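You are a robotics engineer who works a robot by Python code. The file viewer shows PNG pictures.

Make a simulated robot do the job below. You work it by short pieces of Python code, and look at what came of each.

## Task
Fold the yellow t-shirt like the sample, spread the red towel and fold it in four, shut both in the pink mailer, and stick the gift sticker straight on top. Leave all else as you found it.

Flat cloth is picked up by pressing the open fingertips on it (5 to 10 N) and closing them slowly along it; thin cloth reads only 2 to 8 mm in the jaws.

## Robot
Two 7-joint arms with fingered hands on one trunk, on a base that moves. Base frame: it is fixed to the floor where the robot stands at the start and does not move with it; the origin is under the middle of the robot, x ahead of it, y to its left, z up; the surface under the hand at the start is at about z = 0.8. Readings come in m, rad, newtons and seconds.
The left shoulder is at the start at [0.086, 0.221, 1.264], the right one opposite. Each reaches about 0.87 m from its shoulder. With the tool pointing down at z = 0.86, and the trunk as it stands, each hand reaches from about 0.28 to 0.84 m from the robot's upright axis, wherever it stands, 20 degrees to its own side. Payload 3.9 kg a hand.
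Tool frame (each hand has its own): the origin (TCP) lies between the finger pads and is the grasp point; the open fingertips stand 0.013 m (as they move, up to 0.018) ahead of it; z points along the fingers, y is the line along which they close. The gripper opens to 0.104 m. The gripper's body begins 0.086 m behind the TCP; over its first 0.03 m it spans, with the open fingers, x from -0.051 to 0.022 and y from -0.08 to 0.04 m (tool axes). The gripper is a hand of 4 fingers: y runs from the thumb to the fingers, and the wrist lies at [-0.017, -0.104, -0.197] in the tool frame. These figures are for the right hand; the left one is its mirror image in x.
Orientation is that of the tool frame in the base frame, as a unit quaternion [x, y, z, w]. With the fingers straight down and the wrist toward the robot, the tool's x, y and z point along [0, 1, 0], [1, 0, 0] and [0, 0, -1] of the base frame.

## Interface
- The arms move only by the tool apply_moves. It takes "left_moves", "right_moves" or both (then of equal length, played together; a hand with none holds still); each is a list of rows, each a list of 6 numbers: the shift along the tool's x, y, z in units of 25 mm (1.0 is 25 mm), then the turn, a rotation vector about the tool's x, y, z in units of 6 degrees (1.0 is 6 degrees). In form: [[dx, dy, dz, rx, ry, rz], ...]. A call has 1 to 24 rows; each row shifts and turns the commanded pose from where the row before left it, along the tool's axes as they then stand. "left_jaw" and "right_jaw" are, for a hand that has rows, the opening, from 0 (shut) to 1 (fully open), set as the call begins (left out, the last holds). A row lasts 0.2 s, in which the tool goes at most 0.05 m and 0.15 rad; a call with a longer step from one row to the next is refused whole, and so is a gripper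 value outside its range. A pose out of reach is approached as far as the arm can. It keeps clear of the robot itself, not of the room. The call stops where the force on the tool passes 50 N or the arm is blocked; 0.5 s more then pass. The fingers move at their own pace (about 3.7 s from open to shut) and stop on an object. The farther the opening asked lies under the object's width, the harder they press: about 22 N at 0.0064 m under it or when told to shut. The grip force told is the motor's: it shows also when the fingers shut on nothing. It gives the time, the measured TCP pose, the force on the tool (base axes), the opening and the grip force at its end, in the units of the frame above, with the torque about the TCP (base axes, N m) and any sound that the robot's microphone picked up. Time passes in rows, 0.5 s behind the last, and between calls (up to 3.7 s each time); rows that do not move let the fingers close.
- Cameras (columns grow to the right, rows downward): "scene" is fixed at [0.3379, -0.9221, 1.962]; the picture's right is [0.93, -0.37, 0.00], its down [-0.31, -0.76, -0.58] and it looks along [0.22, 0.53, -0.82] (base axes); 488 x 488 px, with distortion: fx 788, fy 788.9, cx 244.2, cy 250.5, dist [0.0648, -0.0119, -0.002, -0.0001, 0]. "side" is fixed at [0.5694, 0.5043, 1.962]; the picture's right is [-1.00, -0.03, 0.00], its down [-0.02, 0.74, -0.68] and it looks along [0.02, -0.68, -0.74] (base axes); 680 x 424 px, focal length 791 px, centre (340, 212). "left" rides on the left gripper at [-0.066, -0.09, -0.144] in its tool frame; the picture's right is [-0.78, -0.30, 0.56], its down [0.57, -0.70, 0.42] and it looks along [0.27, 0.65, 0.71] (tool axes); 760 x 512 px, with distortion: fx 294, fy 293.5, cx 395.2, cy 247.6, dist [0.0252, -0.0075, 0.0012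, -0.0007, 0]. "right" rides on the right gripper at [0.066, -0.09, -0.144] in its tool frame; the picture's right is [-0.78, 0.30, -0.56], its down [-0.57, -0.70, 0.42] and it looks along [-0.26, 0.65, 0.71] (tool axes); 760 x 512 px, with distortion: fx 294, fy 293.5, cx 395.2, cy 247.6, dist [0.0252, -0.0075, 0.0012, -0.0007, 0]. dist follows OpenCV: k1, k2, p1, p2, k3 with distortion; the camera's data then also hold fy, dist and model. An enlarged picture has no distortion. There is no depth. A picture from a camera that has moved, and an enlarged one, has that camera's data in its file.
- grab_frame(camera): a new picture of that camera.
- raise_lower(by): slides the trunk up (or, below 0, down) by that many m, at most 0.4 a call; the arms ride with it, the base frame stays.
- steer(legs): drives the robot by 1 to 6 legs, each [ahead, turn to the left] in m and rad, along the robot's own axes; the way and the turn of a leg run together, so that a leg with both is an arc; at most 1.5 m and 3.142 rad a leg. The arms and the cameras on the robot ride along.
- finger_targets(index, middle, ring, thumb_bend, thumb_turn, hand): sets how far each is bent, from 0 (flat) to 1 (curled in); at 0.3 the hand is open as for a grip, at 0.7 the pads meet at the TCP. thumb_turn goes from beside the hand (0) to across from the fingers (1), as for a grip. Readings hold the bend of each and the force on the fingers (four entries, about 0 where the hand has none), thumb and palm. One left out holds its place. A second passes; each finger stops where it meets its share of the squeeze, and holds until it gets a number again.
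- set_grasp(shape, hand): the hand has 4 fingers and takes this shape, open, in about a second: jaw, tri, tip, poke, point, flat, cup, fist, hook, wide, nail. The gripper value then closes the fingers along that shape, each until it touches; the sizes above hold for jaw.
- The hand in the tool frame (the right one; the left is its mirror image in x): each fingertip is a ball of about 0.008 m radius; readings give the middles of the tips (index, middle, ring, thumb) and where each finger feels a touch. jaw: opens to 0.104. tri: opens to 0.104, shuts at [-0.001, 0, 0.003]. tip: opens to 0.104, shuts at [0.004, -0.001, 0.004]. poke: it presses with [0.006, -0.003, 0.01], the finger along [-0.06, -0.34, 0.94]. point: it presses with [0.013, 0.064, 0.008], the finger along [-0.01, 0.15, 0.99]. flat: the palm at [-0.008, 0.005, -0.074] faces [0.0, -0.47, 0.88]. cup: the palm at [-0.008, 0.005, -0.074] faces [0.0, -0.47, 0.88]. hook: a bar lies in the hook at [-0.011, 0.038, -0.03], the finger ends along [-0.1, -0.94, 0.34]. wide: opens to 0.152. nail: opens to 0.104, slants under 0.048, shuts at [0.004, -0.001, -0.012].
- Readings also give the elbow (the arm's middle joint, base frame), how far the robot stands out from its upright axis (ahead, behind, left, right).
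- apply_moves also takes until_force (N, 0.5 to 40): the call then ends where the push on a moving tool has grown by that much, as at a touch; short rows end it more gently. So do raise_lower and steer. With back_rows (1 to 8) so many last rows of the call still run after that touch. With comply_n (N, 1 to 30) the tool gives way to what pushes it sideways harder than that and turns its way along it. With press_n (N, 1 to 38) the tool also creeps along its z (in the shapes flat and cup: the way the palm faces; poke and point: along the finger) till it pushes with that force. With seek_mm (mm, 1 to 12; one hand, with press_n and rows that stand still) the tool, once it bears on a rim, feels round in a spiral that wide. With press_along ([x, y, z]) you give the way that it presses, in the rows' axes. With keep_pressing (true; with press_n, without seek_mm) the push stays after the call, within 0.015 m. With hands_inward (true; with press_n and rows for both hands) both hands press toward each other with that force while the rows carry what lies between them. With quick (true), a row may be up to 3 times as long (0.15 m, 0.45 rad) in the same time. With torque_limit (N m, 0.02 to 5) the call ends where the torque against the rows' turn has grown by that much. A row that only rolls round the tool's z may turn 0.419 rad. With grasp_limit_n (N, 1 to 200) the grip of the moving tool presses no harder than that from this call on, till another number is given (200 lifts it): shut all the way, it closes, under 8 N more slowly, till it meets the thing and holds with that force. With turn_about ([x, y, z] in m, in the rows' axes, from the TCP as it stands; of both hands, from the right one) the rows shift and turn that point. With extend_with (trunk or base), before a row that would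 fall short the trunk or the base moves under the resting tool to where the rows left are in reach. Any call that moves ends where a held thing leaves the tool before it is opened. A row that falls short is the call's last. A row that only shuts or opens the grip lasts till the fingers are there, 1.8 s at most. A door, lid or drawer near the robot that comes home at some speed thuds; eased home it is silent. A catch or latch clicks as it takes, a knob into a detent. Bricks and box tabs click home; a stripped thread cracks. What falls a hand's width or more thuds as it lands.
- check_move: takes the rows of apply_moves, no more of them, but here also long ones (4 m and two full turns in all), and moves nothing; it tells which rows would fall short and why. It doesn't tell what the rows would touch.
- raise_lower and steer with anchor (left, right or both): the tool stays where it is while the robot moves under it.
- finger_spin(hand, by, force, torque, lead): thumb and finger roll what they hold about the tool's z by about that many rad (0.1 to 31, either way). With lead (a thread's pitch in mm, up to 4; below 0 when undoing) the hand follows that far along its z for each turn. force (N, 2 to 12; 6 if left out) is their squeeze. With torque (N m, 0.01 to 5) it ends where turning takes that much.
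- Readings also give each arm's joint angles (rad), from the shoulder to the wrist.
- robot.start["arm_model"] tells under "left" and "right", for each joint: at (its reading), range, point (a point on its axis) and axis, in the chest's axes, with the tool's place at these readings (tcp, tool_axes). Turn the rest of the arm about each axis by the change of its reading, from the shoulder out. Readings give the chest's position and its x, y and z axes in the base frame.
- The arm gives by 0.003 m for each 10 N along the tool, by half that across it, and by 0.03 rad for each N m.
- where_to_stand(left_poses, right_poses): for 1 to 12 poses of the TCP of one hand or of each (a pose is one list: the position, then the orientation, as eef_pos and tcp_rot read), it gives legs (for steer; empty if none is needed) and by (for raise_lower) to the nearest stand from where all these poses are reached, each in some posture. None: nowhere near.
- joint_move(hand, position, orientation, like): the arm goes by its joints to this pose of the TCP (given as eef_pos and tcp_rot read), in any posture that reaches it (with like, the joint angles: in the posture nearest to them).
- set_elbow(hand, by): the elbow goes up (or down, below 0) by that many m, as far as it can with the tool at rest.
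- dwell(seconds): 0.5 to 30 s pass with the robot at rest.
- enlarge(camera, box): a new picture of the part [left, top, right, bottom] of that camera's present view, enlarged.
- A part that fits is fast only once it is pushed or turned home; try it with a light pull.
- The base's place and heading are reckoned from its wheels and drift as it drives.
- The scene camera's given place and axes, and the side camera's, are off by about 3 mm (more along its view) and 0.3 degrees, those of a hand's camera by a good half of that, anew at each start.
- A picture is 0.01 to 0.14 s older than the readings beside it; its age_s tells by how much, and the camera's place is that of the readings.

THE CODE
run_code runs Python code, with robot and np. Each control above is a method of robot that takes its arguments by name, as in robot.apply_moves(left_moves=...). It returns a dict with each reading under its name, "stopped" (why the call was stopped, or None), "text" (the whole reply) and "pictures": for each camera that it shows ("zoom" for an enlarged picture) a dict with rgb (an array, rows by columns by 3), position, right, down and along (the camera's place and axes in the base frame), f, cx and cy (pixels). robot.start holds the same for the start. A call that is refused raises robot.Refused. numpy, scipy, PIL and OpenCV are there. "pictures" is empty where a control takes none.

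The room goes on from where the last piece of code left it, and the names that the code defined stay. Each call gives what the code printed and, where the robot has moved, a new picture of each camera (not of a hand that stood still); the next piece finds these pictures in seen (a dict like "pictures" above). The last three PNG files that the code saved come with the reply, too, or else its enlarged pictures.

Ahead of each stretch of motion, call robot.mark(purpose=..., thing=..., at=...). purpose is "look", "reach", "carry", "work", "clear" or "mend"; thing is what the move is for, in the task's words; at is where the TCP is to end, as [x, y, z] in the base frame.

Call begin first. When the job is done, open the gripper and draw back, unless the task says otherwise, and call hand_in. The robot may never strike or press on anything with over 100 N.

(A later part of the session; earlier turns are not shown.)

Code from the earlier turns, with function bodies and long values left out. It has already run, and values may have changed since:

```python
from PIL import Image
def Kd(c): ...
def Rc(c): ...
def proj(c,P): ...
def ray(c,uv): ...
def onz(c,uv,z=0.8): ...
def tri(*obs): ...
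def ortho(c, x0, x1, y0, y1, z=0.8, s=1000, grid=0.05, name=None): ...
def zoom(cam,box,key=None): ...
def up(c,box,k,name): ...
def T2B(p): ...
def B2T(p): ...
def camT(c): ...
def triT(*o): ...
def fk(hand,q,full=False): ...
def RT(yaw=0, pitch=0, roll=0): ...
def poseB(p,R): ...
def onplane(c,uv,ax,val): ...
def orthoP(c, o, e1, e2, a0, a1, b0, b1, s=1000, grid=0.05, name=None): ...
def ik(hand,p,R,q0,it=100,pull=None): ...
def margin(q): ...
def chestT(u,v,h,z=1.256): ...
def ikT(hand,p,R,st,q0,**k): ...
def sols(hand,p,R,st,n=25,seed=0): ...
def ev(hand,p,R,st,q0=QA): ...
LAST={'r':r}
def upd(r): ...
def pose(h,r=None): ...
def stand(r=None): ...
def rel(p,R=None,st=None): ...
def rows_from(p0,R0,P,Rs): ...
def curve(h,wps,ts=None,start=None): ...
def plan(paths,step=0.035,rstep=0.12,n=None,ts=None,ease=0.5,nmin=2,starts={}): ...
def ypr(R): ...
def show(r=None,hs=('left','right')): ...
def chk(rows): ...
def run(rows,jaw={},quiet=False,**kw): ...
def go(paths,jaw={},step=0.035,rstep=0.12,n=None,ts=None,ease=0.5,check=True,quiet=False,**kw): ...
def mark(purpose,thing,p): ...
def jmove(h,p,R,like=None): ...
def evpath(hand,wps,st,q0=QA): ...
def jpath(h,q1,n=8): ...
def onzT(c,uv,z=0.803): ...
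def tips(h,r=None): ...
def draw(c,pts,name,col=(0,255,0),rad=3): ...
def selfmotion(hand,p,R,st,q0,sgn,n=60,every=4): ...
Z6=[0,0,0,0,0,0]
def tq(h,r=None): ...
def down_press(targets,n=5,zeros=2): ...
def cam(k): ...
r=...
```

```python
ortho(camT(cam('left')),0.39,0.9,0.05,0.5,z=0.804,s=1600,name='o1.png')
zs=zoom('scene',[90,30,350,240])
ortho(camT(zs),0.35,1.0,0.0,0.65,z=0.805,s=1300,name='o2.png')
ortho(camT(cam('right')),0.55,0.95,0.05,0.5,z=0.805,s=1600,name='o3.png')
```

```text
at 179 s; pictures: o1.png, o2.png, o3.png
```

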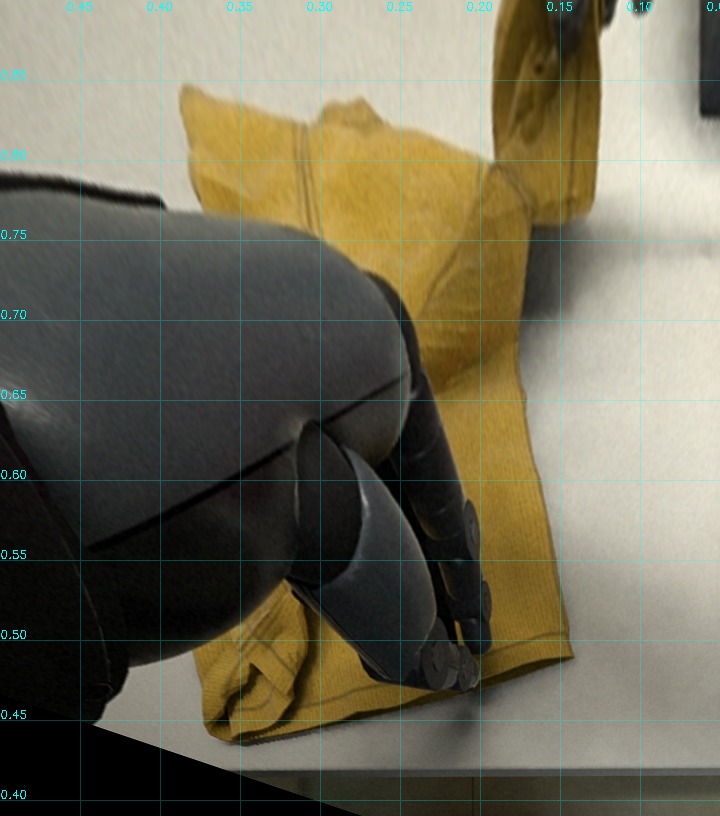

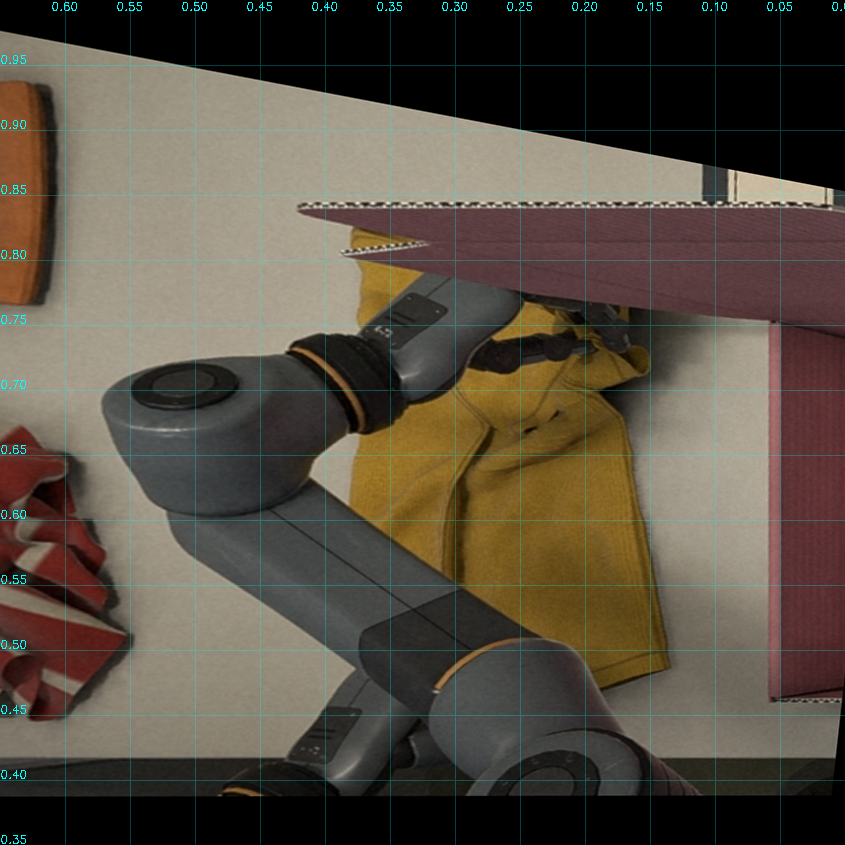

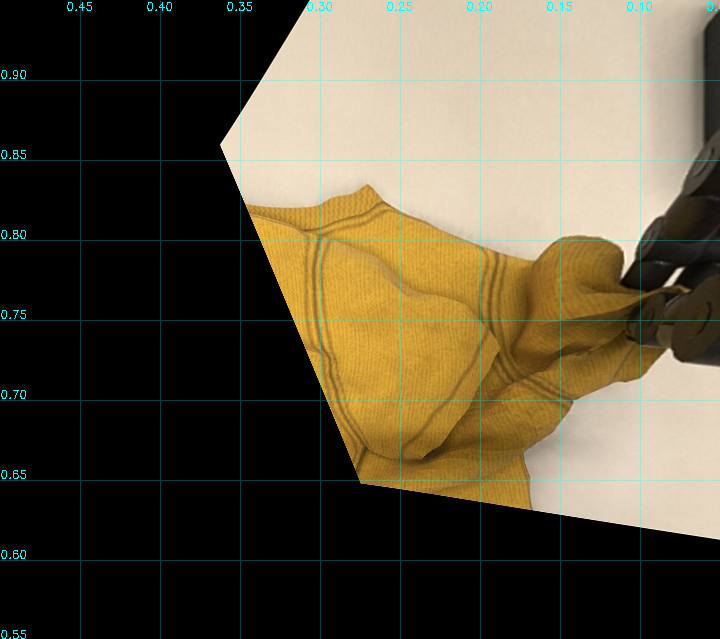

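```python
mark('mend','yellow t-shirt',[0.534,0.165,0.813])
r=go({'left':[([0.51,0.175,0.845],RT(4,-0.3)),([0.533,0.1655,0.826],RT(8,-0.3))],'right':[([0.728,0.135,0.858],RT(-24,0,-10)),([0.722,0.125,0.848],RT(-26,0,-10))]},n=11,jaw={'left':0.68},ts=[0.55,1],grasp_limit_n=200)
z=zoom('left',[300,170,560,450]); t=tips('left').copy(); t[:,2]=0.804; draw(z,t[[0,1,3]],'d1.png',rad=10)
```

```text
left [0.5333 0.165  0.8252] (np.float64(7.7), array([-0.011,  0.002, -1.   ])) F [-0.  -0.2 -0.1] w 0.0711 g 0.1 ff [0.0, 0.1, 0.0, 0.1, 0.0, 0.1] elb [0.34 0.5  1.  ] q [ 0.5   0.1  -1.35  1.63 -0.14 -1.64  1.6 ]
right [0.722  0.1246 0.8477] (np.float64(-26.1), array([-0.076, -0.152, -0.986])) F [ 0.1 -0.2  0.1] w 0.0029 g 22.1 ff [0.0, 0.0, 0.0, 0.0, 0.1, 0.0] elb [ 0.4  -0.07  1.09] q [ 0.73  0.69 -1.15  1.63  0.3  -1.5   1.53]
   left joints allow a turn about the tool's z of : [1.571, -0.349]
   right joints allow a turn about the tool's z of : [1.571, -2.618]
t 182.0 stand [0.122 0.288 0.073 1.255]
at 182 s; pictures: scene, right, left, side, d1.png
```

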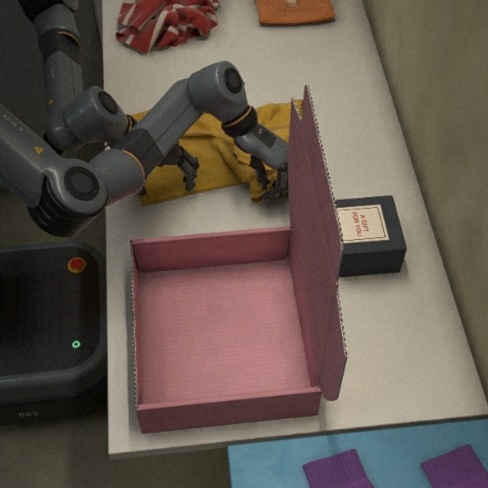

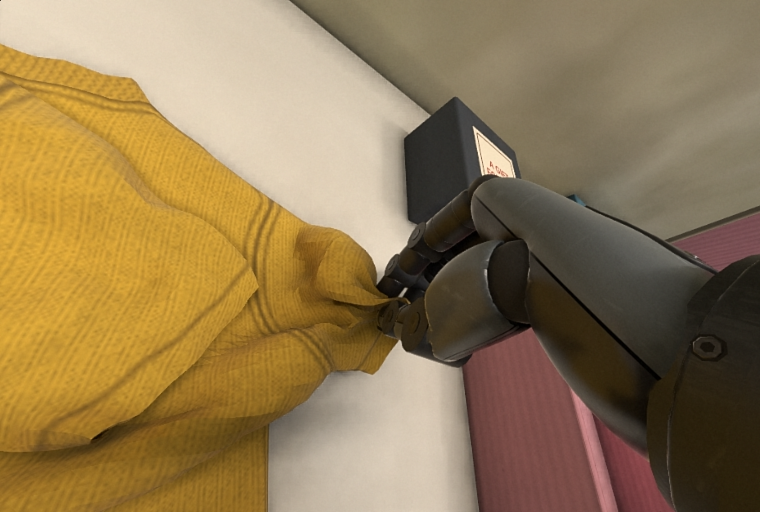

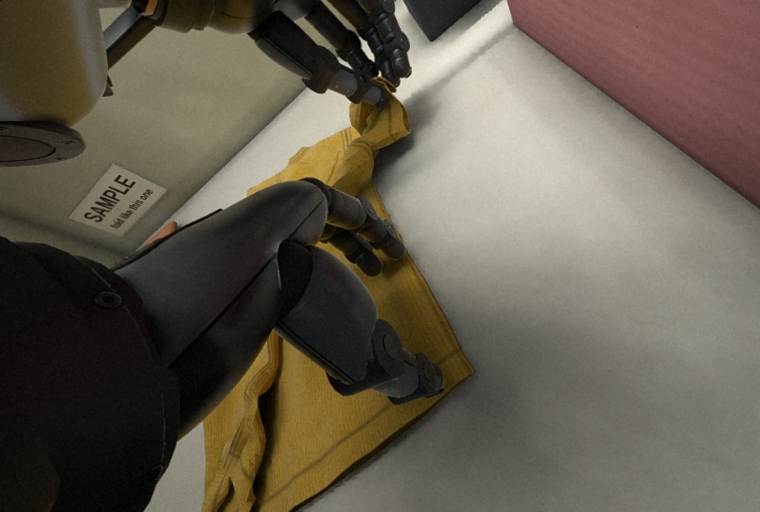

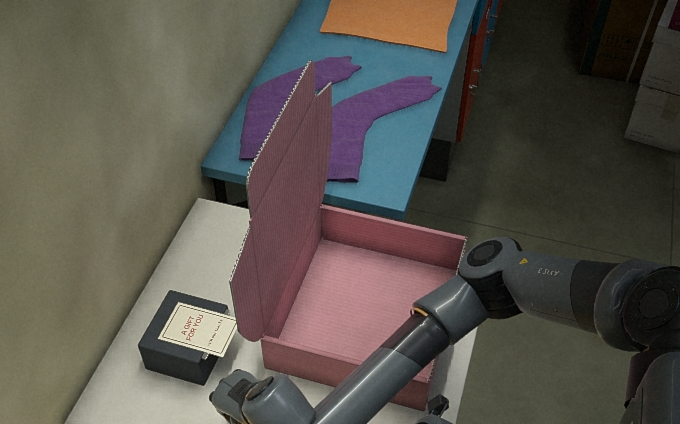

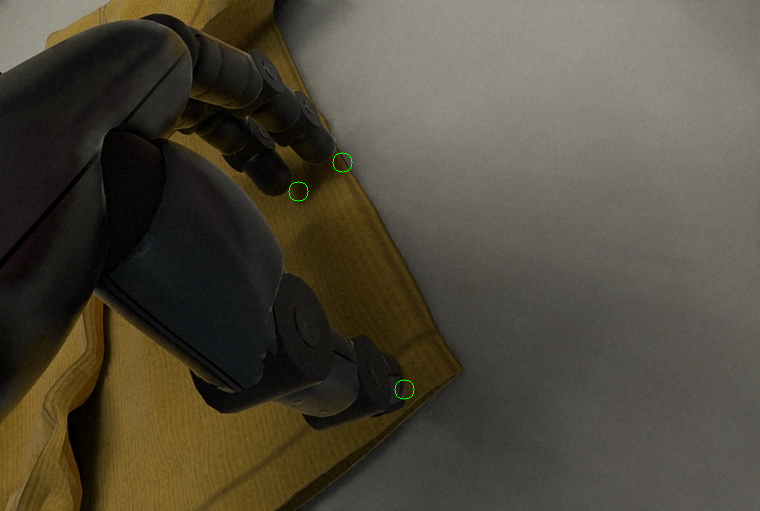

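```python
r=down_press({'left':([0.5335,0.1685,0.816],RT(9,-0.2))},n=6,zeros=3); show(r,['left']); print(tq('left'))
r=run({'left':[[0,-0.012/9/0.025,0,0,0,0]]*9},jaw={'left':0.2},press_n=6,quiet=True); show(r); print(tq('left'))
Image.fromarray(zoom('left',[310,200,510,400])['rgb']).save('z1.png')
```

```text
left [0.5333 0.1677 0.8142] (np.float64(9.1), array([ 0.006, -0.002, -1.   ])) F [-0.7 -0.2  6.8] w 0.0703 g 0.1 ff [0.1, 0.0, 0.0, 0.0, 0.1, 0.1] elb [0.34 0.5  1.  ] q [ 0.49  0.1  -1.36  1.6  -0.17 -1.61  1.63]
   left_mean force : [-0.35, -0.23, 7.43]
   right_mean force : [0.35, -0.02, 0.29]
   left joints allow a turn about the tool's z of : [1.745, -0.349]
t 183.4 stand [0.122 0.288 0.073 1.255]
(array([-0.1 , -0.66, -6.8 ]), array([-0.157,  0.038,  0.031]))
left [0.5232 0.1671 0.8134] (np.float64(9.3), array([ 0.007, -0.004, -1.   ])) F [2.2 0.1 8.8] w 0.0112 g 1.4 ff [0.0, 0.0, 0.0, 0.0, 0.1, 0.0] elb [0.33 0.5  1.  ] q [ 0.47  0.1  -1.38  1.61 -0.19 -1.63  1.65]
right [0.7217 0.125  0.8482] (np.float64(-26.1), array([-0.076, -0.154, -0.985])) F [0.1 0.3 0.2] w 0.0029 g 22.1 ff [0.1, 0.0, 0.0, 0.0, 0.0, 0.1] elb [ 0.4  -0.07  1.09] q [ 0.73  0.69 -1.15  1.63  0.3  -1.5   1.53]
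   left joints allow a turn about the tool's z of : [1.745, -0.349]
t 185.7 stand [0.122 0.288 0.073 1.255]
(array([-0.31,  2.19, -8.79]), array([ 0.043,  0.025, -0.01 ]))
at 186 s; pictures: scene, left, side, z1.png
```

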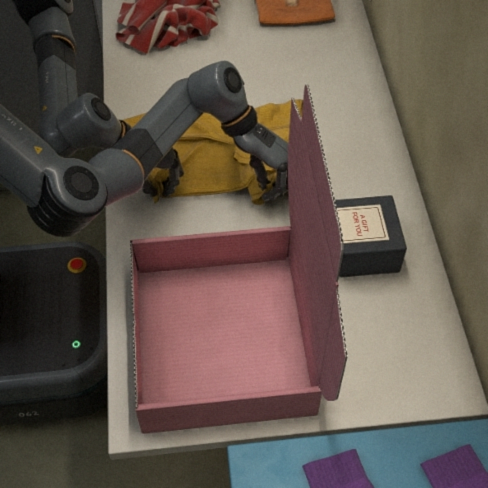

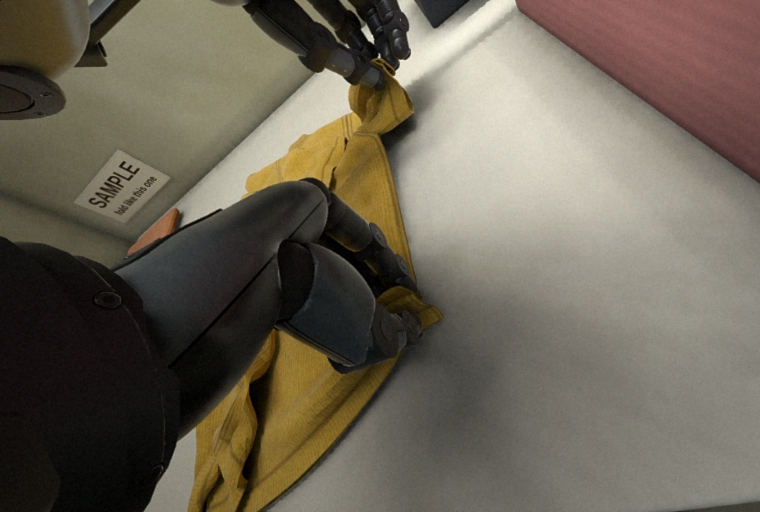

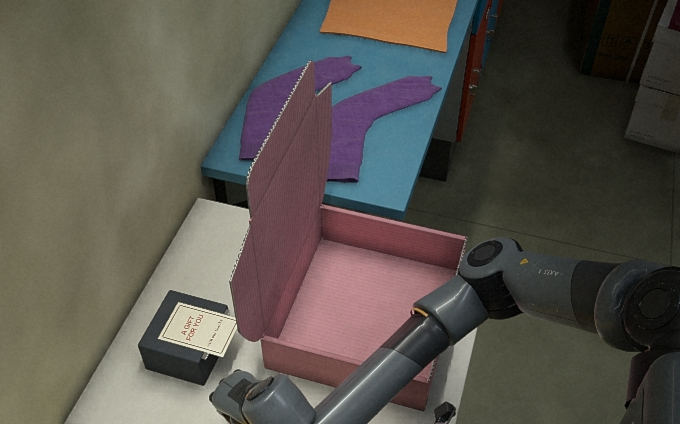

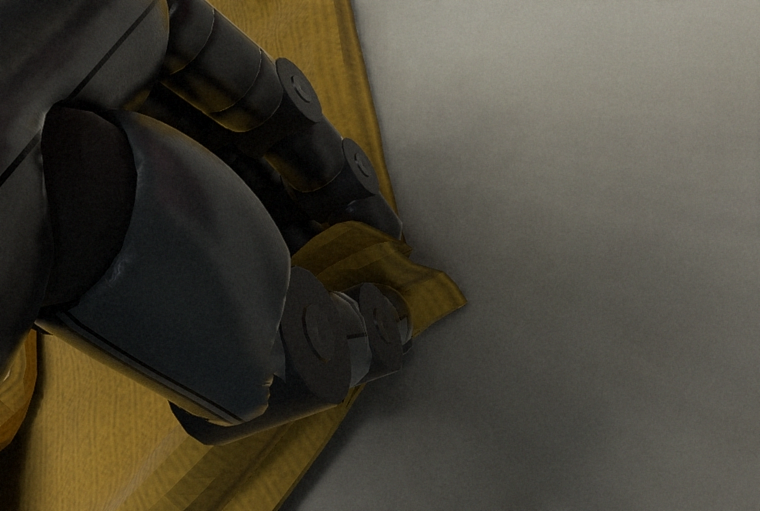

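```python
mark('work','yellow t-shirt',[0.49,0.17,0.835])
r=run({'left':[Z6]*2+[[0,0,-0.2,0,0,0]]*2},jaw={'left':0.0},quiet=True); show(r,['left'])
r=go({'left':[([0.495,0.168,0.836],RT(2,0,-8))],'right':[([0.728,0.112,0.85],RT(-24,0,-10))]},n=6)
Image.fromarray(zoom('left',[300,40,560,420])['rgb']).save('z1.png')
zs=zoom('scene',[90,30,350,240])
ortho(camT(zs),0.35,1.0,0.0,0.65,z=0.805,s=1300,name='o2.png')
```

```text
left [0.5217 0.167  0.8192] (np.float64(9.2), array([ 0.002, -0.001, -1.   ])) F [ 0.2 -0.3  0. ] w 0.0008 g 21.9 ff [0.0, 0.0, 0.0, 0.1, 0.0, 0.0] elb [0.33 0.5  1.  ] q [ 0.47  0.1  -1.37  1.63 -0.18 -1.65  1.63]
   left joints allow a turn about the tool's z of : [1.745, -0.349]
t 187.2 stand [0.122 0.288 0.073 1.254]
left [0.4949 0.1676 0.8364] (np.float64(2.2), array([ 0.004, -0.144, -0.99 ])) F [ 1.8 -0.2  0. ] w 0.0 g 22.1 ff [0.1, 0.0, 0.0, 0.0, 0.1, 0.1] elb [0.32 0.55 0.99] q [ 0.4   0.24 -1.4   1.84 -0.22 -1.52  1.62]
right [0.728  0.1123 0.8496] (np.float64(-24.2), array([-0.075, -0.16 , -0.984])) F [-1.5  0.7  0.4] w 0.0029 g 22.2 ff [0.0, 0.0, 0.0, 0.0, 0.0, 0.0] elb [ 0.4  -0.08  1.1 ] q [ 0.73  0.72 -1.14  1.63  0.31 -1.46  1.48]
   left joints allow a turn about the tool's z of : [2.269, -0.698]
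   right joints allow a turn about the tool's z of : [1.571, -2.618]
t 188.8 stand [0.122 0.288 0.073 1.254]
at 189 s; pictures: scene, right, left, side, z1.png, o2.png
```

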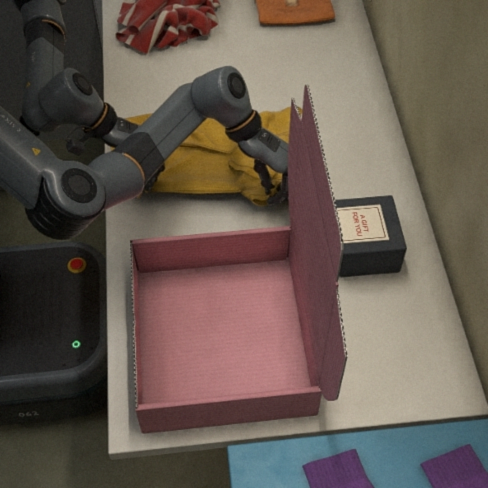

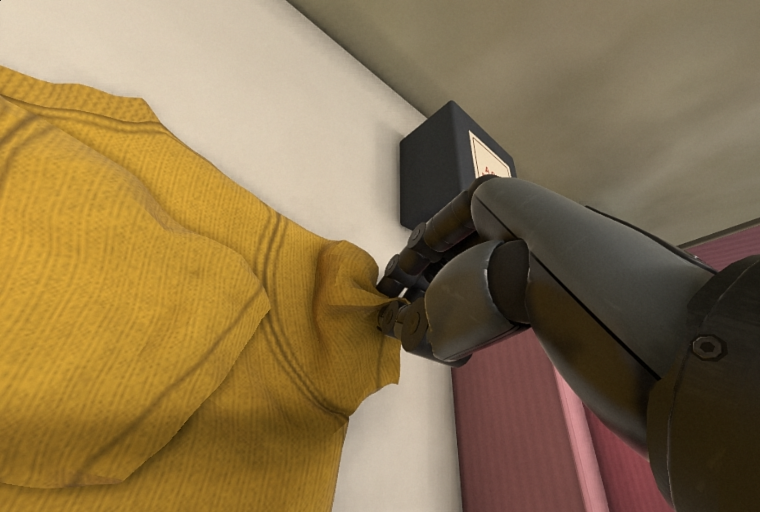

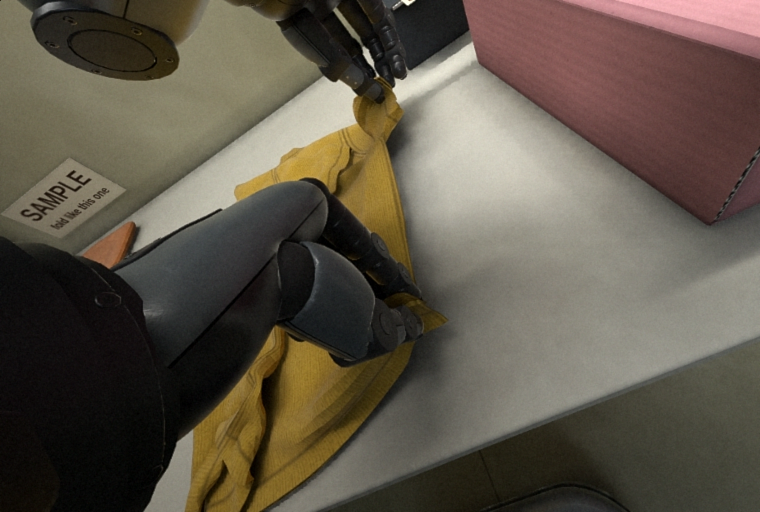

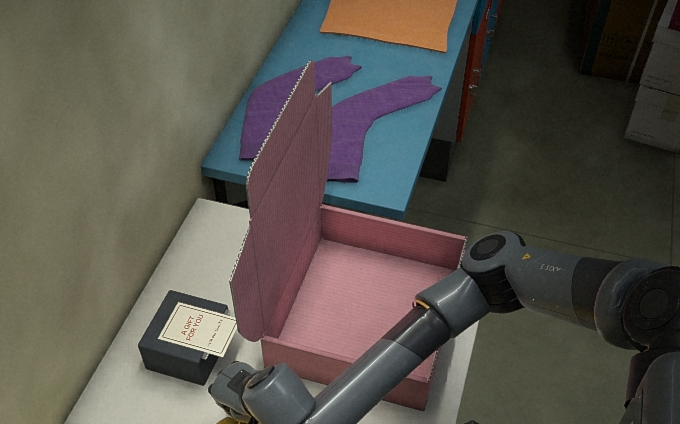

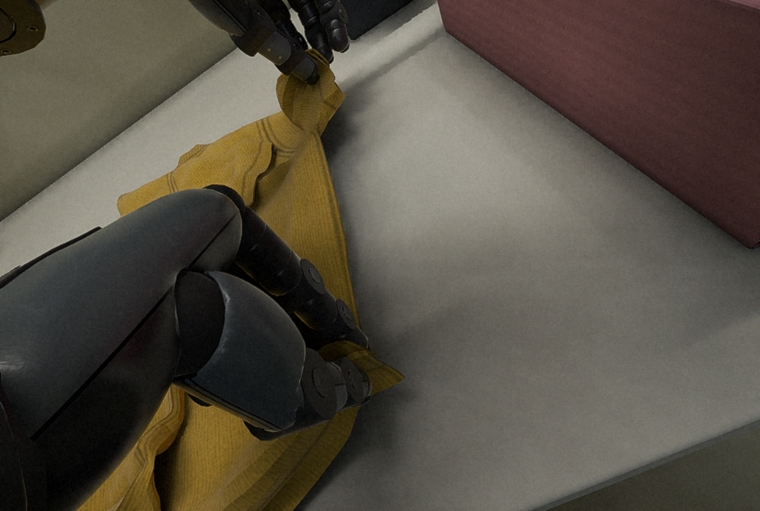

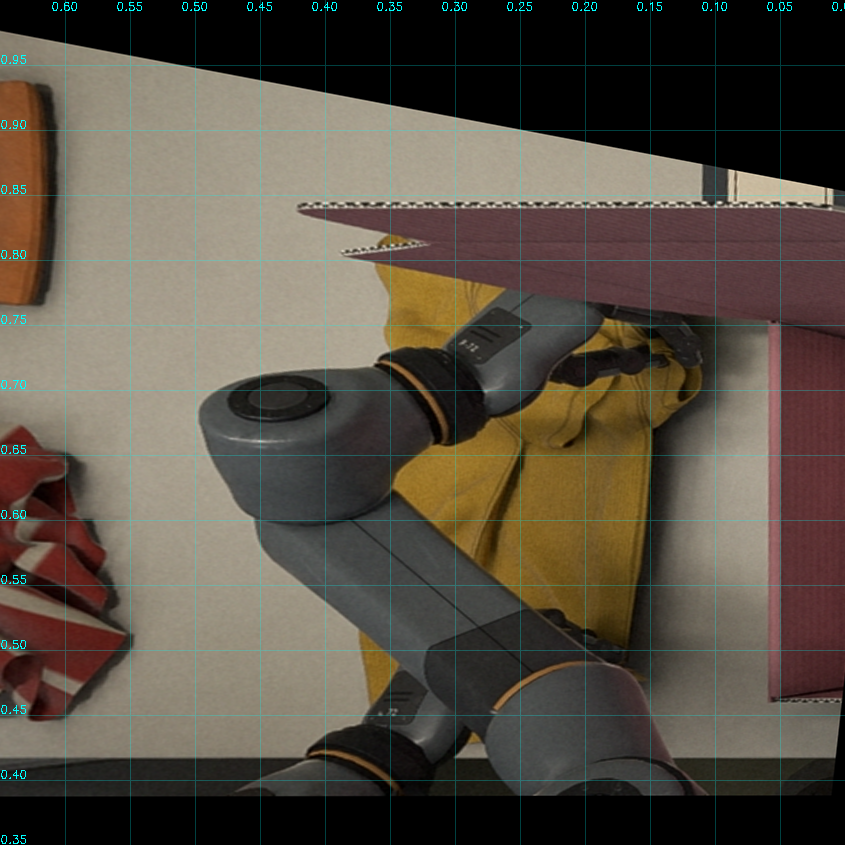

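```python
mark('work','yellow t-shirt',[0.714,0.285,0.842])
paths={'left':[([0.493,0.178,0.843],RT(2,0,-18)),([0.49,0.2,0.847],RT(2,0,-30)),([0.488,0.222,0.841],RT(2,0,-42)),([0.487,0.236,0.832],RT(2,0,-50))],
       'right':[([0.726,0.135,0.878],RT(-18,0,-17)),([0.721,0.19,0.893],RT(-6,0,-26)),([0.716,0.248,0.876],RT(6,0,-35)),([0.714,0.285,0.843],RT(12,0,-42))]}
r=go(paths,step=0.022,ts=[0.25,0.5,0.76,1])
if r:
    zs=zoom('scene',[90,30,350,240])
    ortho(camT(zs),0.35,1.0,0.0,0.65,z=0.806,s=1300,name='o2.png')
    ortho(camT(cam('left')),0.39,0.9,0.05,0.5,z=0.806,s=1600,name='o1.png')
```

```text
left [0.4867 0.2369 0.8319] (np.float64(1.7), array([ 0.025, -0.762, -0.647])) F [ 1.  -0.   0.9] w 0.0 g 22.0 ff [0.0, 0.1, 0.0, 0.0, 0.0, 0.0] elb [0.2  0.68 1.02] q [-0.02  0.7  -1.14  1.96 -0.58 -0.46  2.09]
right [0.7135 0.2852 0.8432] (np.float64(12.3), array([ 0.147, -0.652, -0.744])) F [-0.6  0.3  0.8] w 0.0017 g 22.0 ff [0.0, 0.1, 0.0, 0.0, 0.1, 0.0] elb [0.45 0.07 1.11] q [ 1.02  0.24 -1.58  1.28  0.22 -1.55  1.11]
   left joints allow a turn about the tool's z of : [1.92, -0.873]
   right joints allow a turn about the tool's z of : [0.873, -1.745]
t 192.3 stand [0.122 0.288 0.073 1.255]
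at 192 s; pictures: scene, right, left, side, o2.png, o1.png
```

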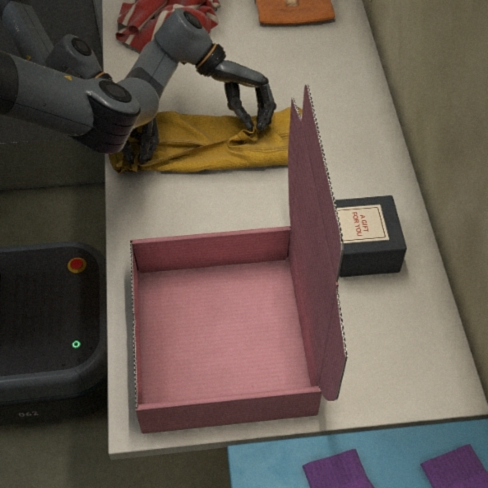

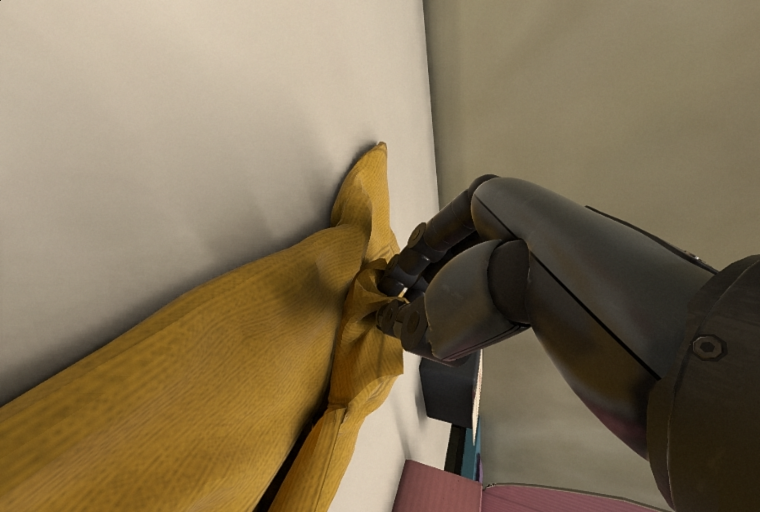

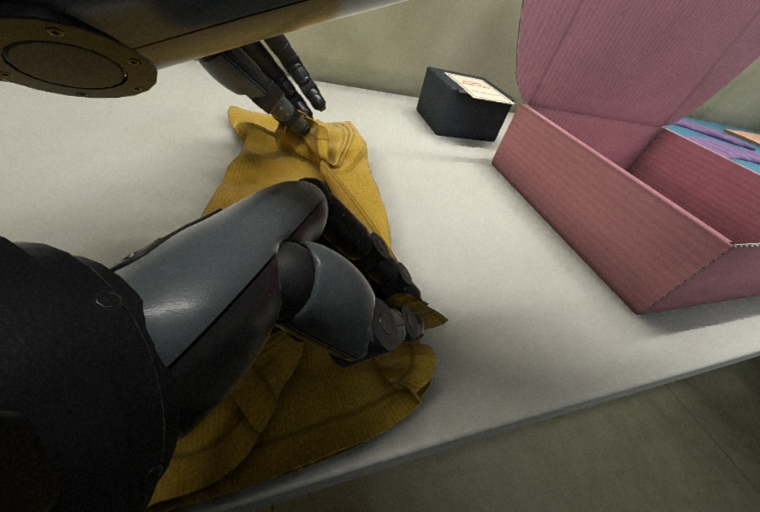

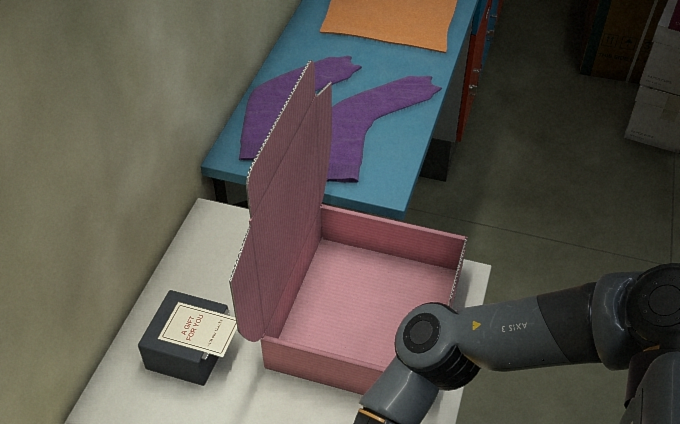

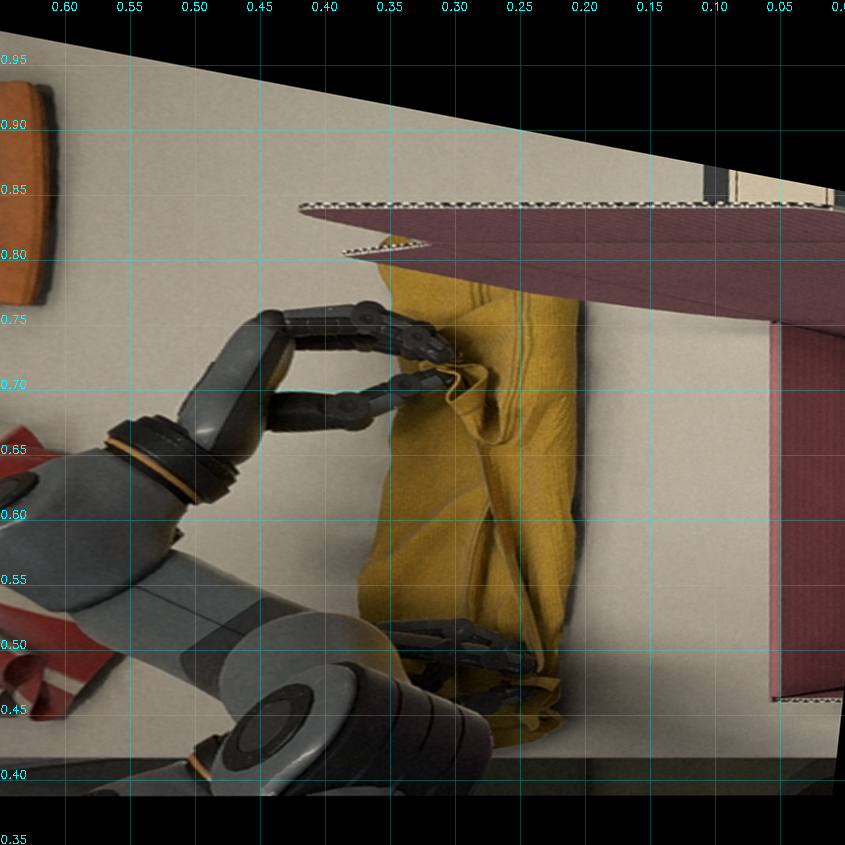

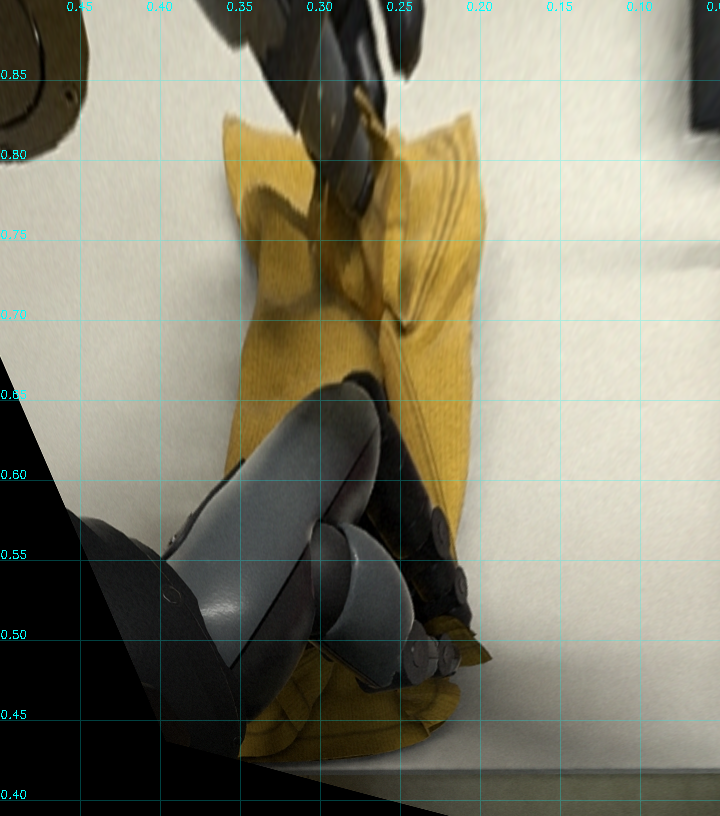

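```python
r=go({'left':[([0.484,0.258,0.829],RT(2,0,-52))],'right':[([0.722,0.292,0.838],RT(12,0,-42))]},n=4,quiet=True)
mark('clear','yellow t-shirt',[0.70,0.24,0.89])
r=run({'left':[Z6]*4,'right':[Z6]*4},jaw={'left':0.3,'right':0.3},quiet=True)
paths={'left':[([0.484,0.275,0.865],RT(0,0,-42)),([0.52,0.37,0.895],RT(-10,0,-10))],
       'right':[([0.722,0.305,0.878],RT(10,0,-34)),([0.70,0.21,0.90],RT(8,0,-5))]}
r=go(paths,step=0.035,ts=[0.35,1],jaw={'left':0.6,'right':0.6})
zs=zoom('scene',[90,30,350,240])
ortho(camT(zs),0.35,1.0,0.0,0.65,z=0.808,s=1300,name='o1.png')
ortho(camT(cam('right')),0.38,0.95,0.05,0.6,z=0.808,s=1500,name='o2.png')
ortho(camT(cam('left')),0.38,0.95,0.05,0.6,z=0.808,s=1500,name='o3.png')
```

```text
left [0.5198 0.3699 0.8947] (np.float64(-10.0), array([-0.028, -0.173, -0.984])) F [-0.3 -0.4  0.1] w 0.0602 g 0.1 ff [0.0, 0.0, 0.1, 0.1, 0.1, 0.1] elb [0.31 0.76 1.15] q [ 0.51  1.18 -1.33  2.43  0.08 -1.06  1.56]
right [0.6995 0.2098 0.8997] (np.float64(7.8), array([ 0.019, -0.087, -0.996])) F [ 0.4 -0.2 -0.1] w 0.0623 g 0.1 ff [0.0, 0.0, 0.1, 0.0, 0.1, 0.0] elb [ 0.4  -0.09  1.12] q [ 0.77  0.8  -1.17  1.9   0.37 -1.24  1.19]
   left joints allow a turn about the tool's z of : [4.887, -1.047]
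   right joints allow a turn about the tool's z of : [1.222, -3.84]
t 198.6 stand [0.122 0.288 0.073 1.254]
at 199 s; pictures: scene, right, left, side, o1.png, o2.png, o3.png
```

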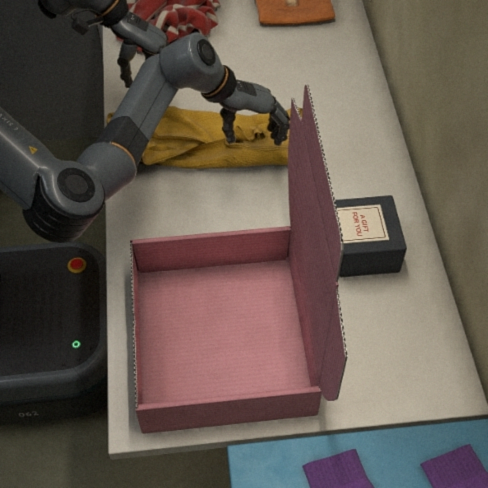

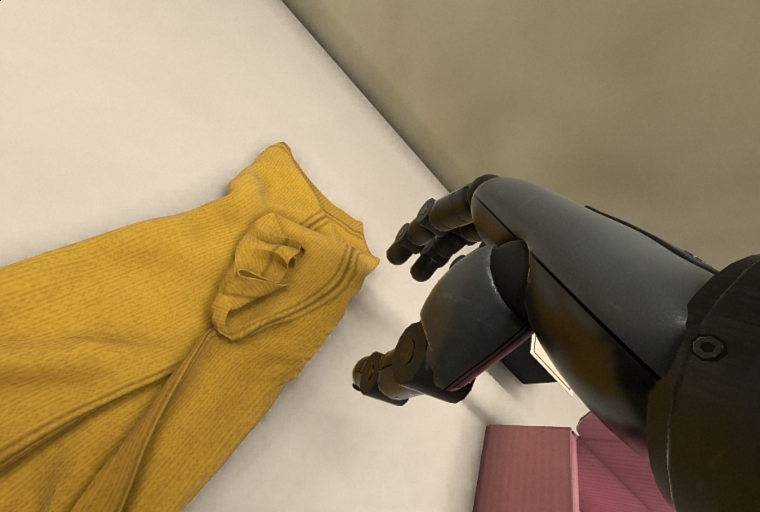

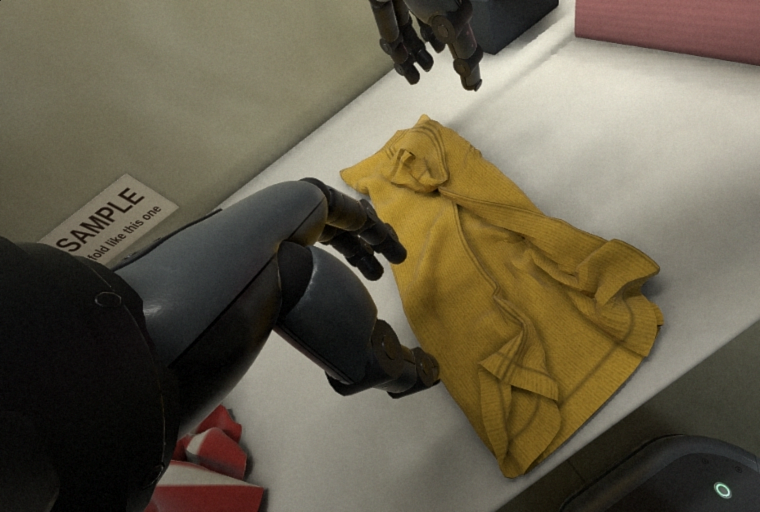

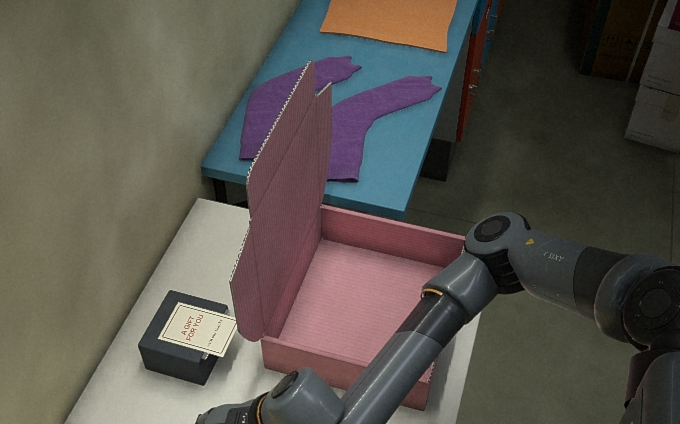

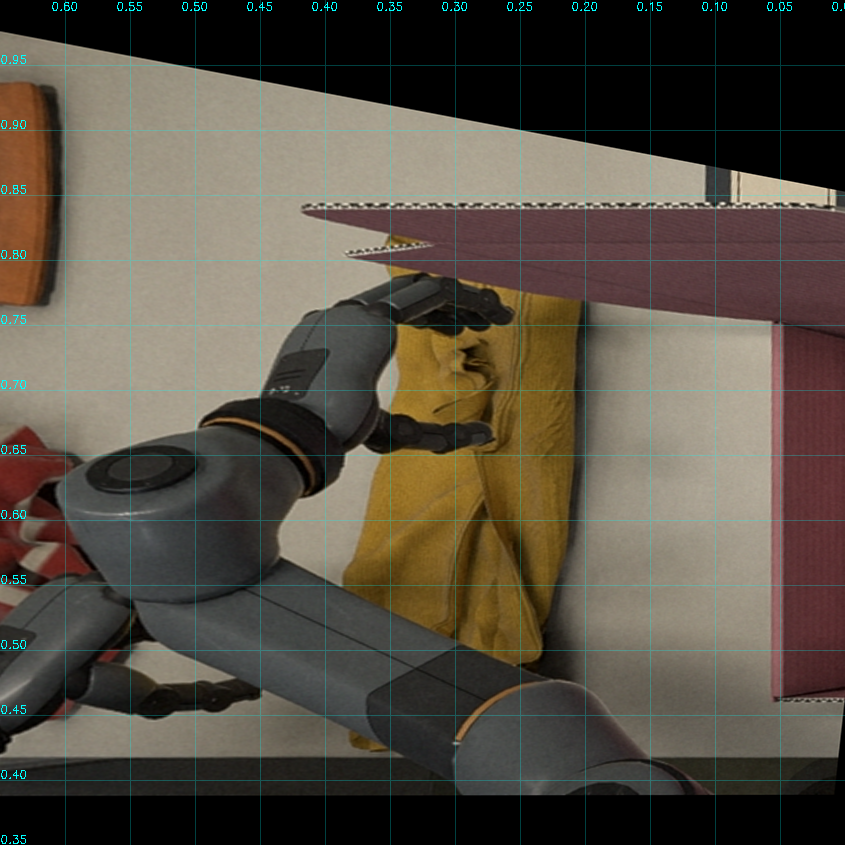

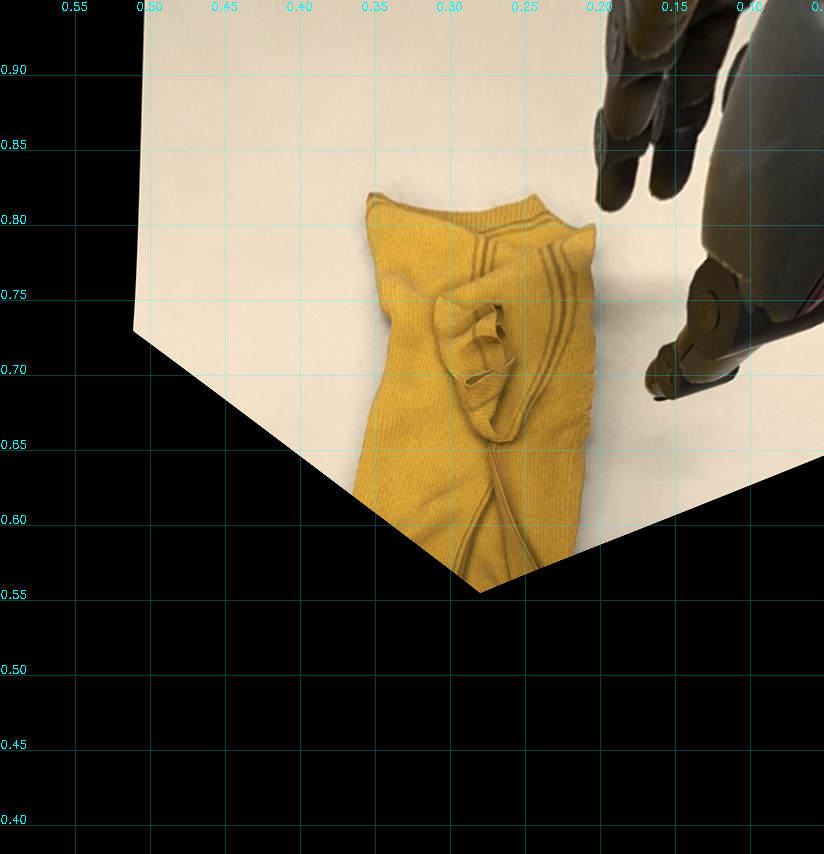

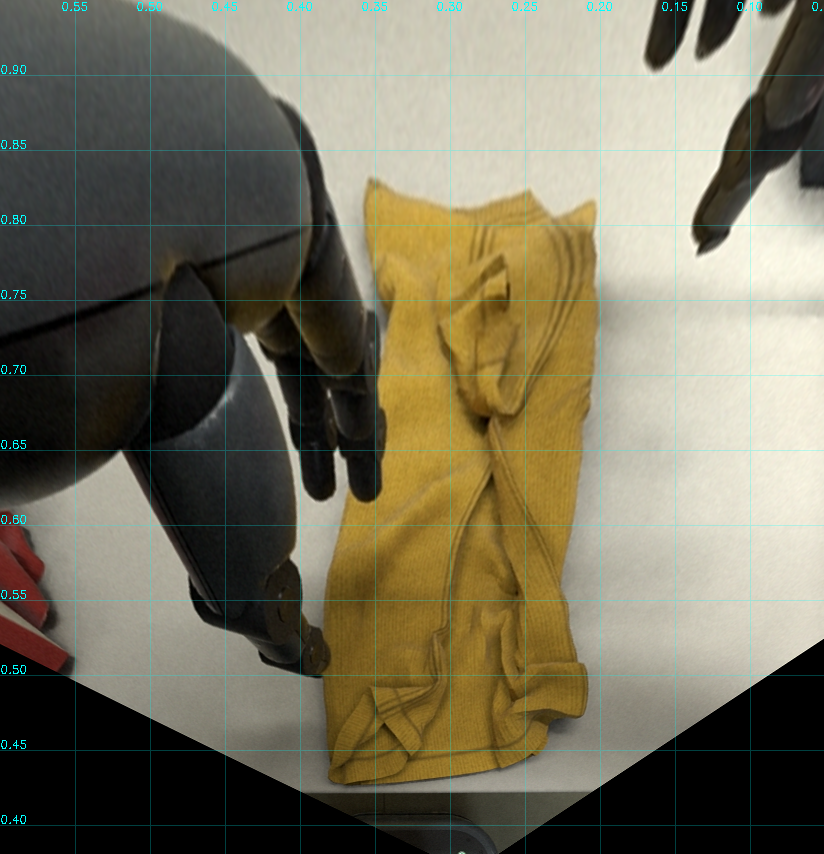

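```python
print(LAST['r']['stands out'])
print(RT(-90,2,28)[:,2])
mark('work','yellow t-shirt',[0.785,0.279,0.82])
paths={'left':[([0.60,0.40,0.895],RT(-30,0,0)),([0.72,0.37,0.885],RT(-62,1,14)),([0.782,0.29,0.862],RT(-88,2,25)),([0.786,0.279,0.845],RT(-92,2,26))],
       'right':[([0.60,0.185,0.895],RT(20,0,0)),([0.49,0.20,0.875],RT(55,0,0)),([0.455,0.29,0.858],RT(86,0,0)),([0.453,0.306,0.845],RT(90,0,0))]}
rows=plan(paths,step=0.04,rstep=0.14,ts=[0.27,0.56,0.87,1]); print(len(rows['left']),chk(rows))
evpath('left',[([0.786,0.279,0.82],RT(-92,2,26)),([0.835,0.279,0.82],RT(-92,2,26))],stand());
```

```text
[0.65, 0.24, 0.53, 0.45]
[ 0.4695 -0.0308 -0.8824]
20 every row is in reach
   left [0.786 0.279 0.82 ] e0.000 m0.82 j2 axis0.42 elb[0.43 0.57 1.08] q[ 0.8  0.4 -1.   1.2  1.2 -0.7 -1.1]
   left [0.835 0.279 0.82 ] e0.000 m0.61 j2 axis0.40 elb[0.45 0.51 1.1 ] q[ 0.9  0.2 -0.8  0.8  1.3 -0.8 -1.4]
at 199 s; pictures: scene, side
```

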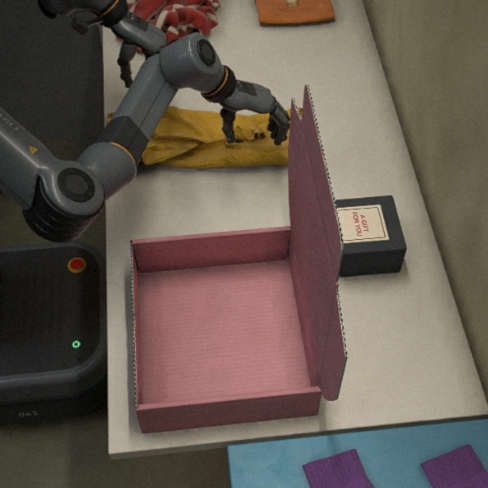

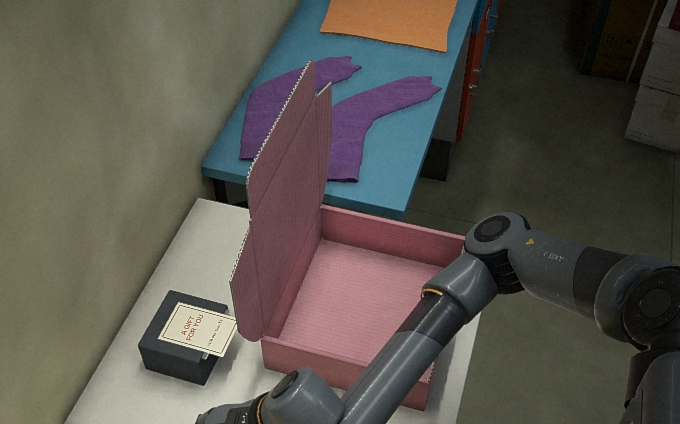

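```python
r=run(rows,jaw={'left':0.95,'right':0.85})
print(tips('left'),tips('right'))
z=zoom('left',[280,150,560,470]); t=tips('left').copy(); t[:,2]=0.808; draw(z,t[[0,1,3]],'d1.png',rad=10)
z=zoom('right',[220,170,500,480]); t=tips('right').copy(); t[:,2]=0.808; draw(z,t,'d2.png',rad=10)
```

```text
left [0.7853 0.2799 0.8445] (np.float64(-91.8), array([ 0.436, -0.047, -0.899])) F [0.2 0.2 0.1] w 0.094 g 0.1 ff [0.0, 0.0, 0.0, 0.0, 0.0, 0.1] elb [0.48 0.59 1.2 ] q [ 1.28  0.59 -1.66  1.3   1.79 -0.28 -1.  ]
right [0.4529 0.3064 0.8457] (np.float64(89.9), array([-0.002,  0.002, -1.   ])) F [ 0.5 -0.2  0.3] w 0.0885 g 0.1 ff [0.1, 0.0, 0.0, 0.1, 0.0, 0.0] elb [ 0.4  -0.12  1.16] q [ 0.89  0.96 -1.6   2.27  0.81 -0.63  0.08]
   left joints allow a turn about the tool's z of : [1.047, 0.0]
   right joints allow a turn about the tool's z of : [2.443, -3.84]
t 203.1 stand [0.122 0.288 0.073 1.253]
[[0.7752 0.2265 0.8363]
 [0.795  0.2231 0.8482]
 [0.7892 0.2893 0.9059]
 [0.7883 0.3376 0.8403]] [[0.4405 0.3567 0.8421]
 [0.4643 0.3586 0.8415]
 [0.487  0.3588 0.8462]
 [0.4525 0.2535 0.8426]]
at 203 s; pictures: scene, right, left, side, d1.png, d2.png
```

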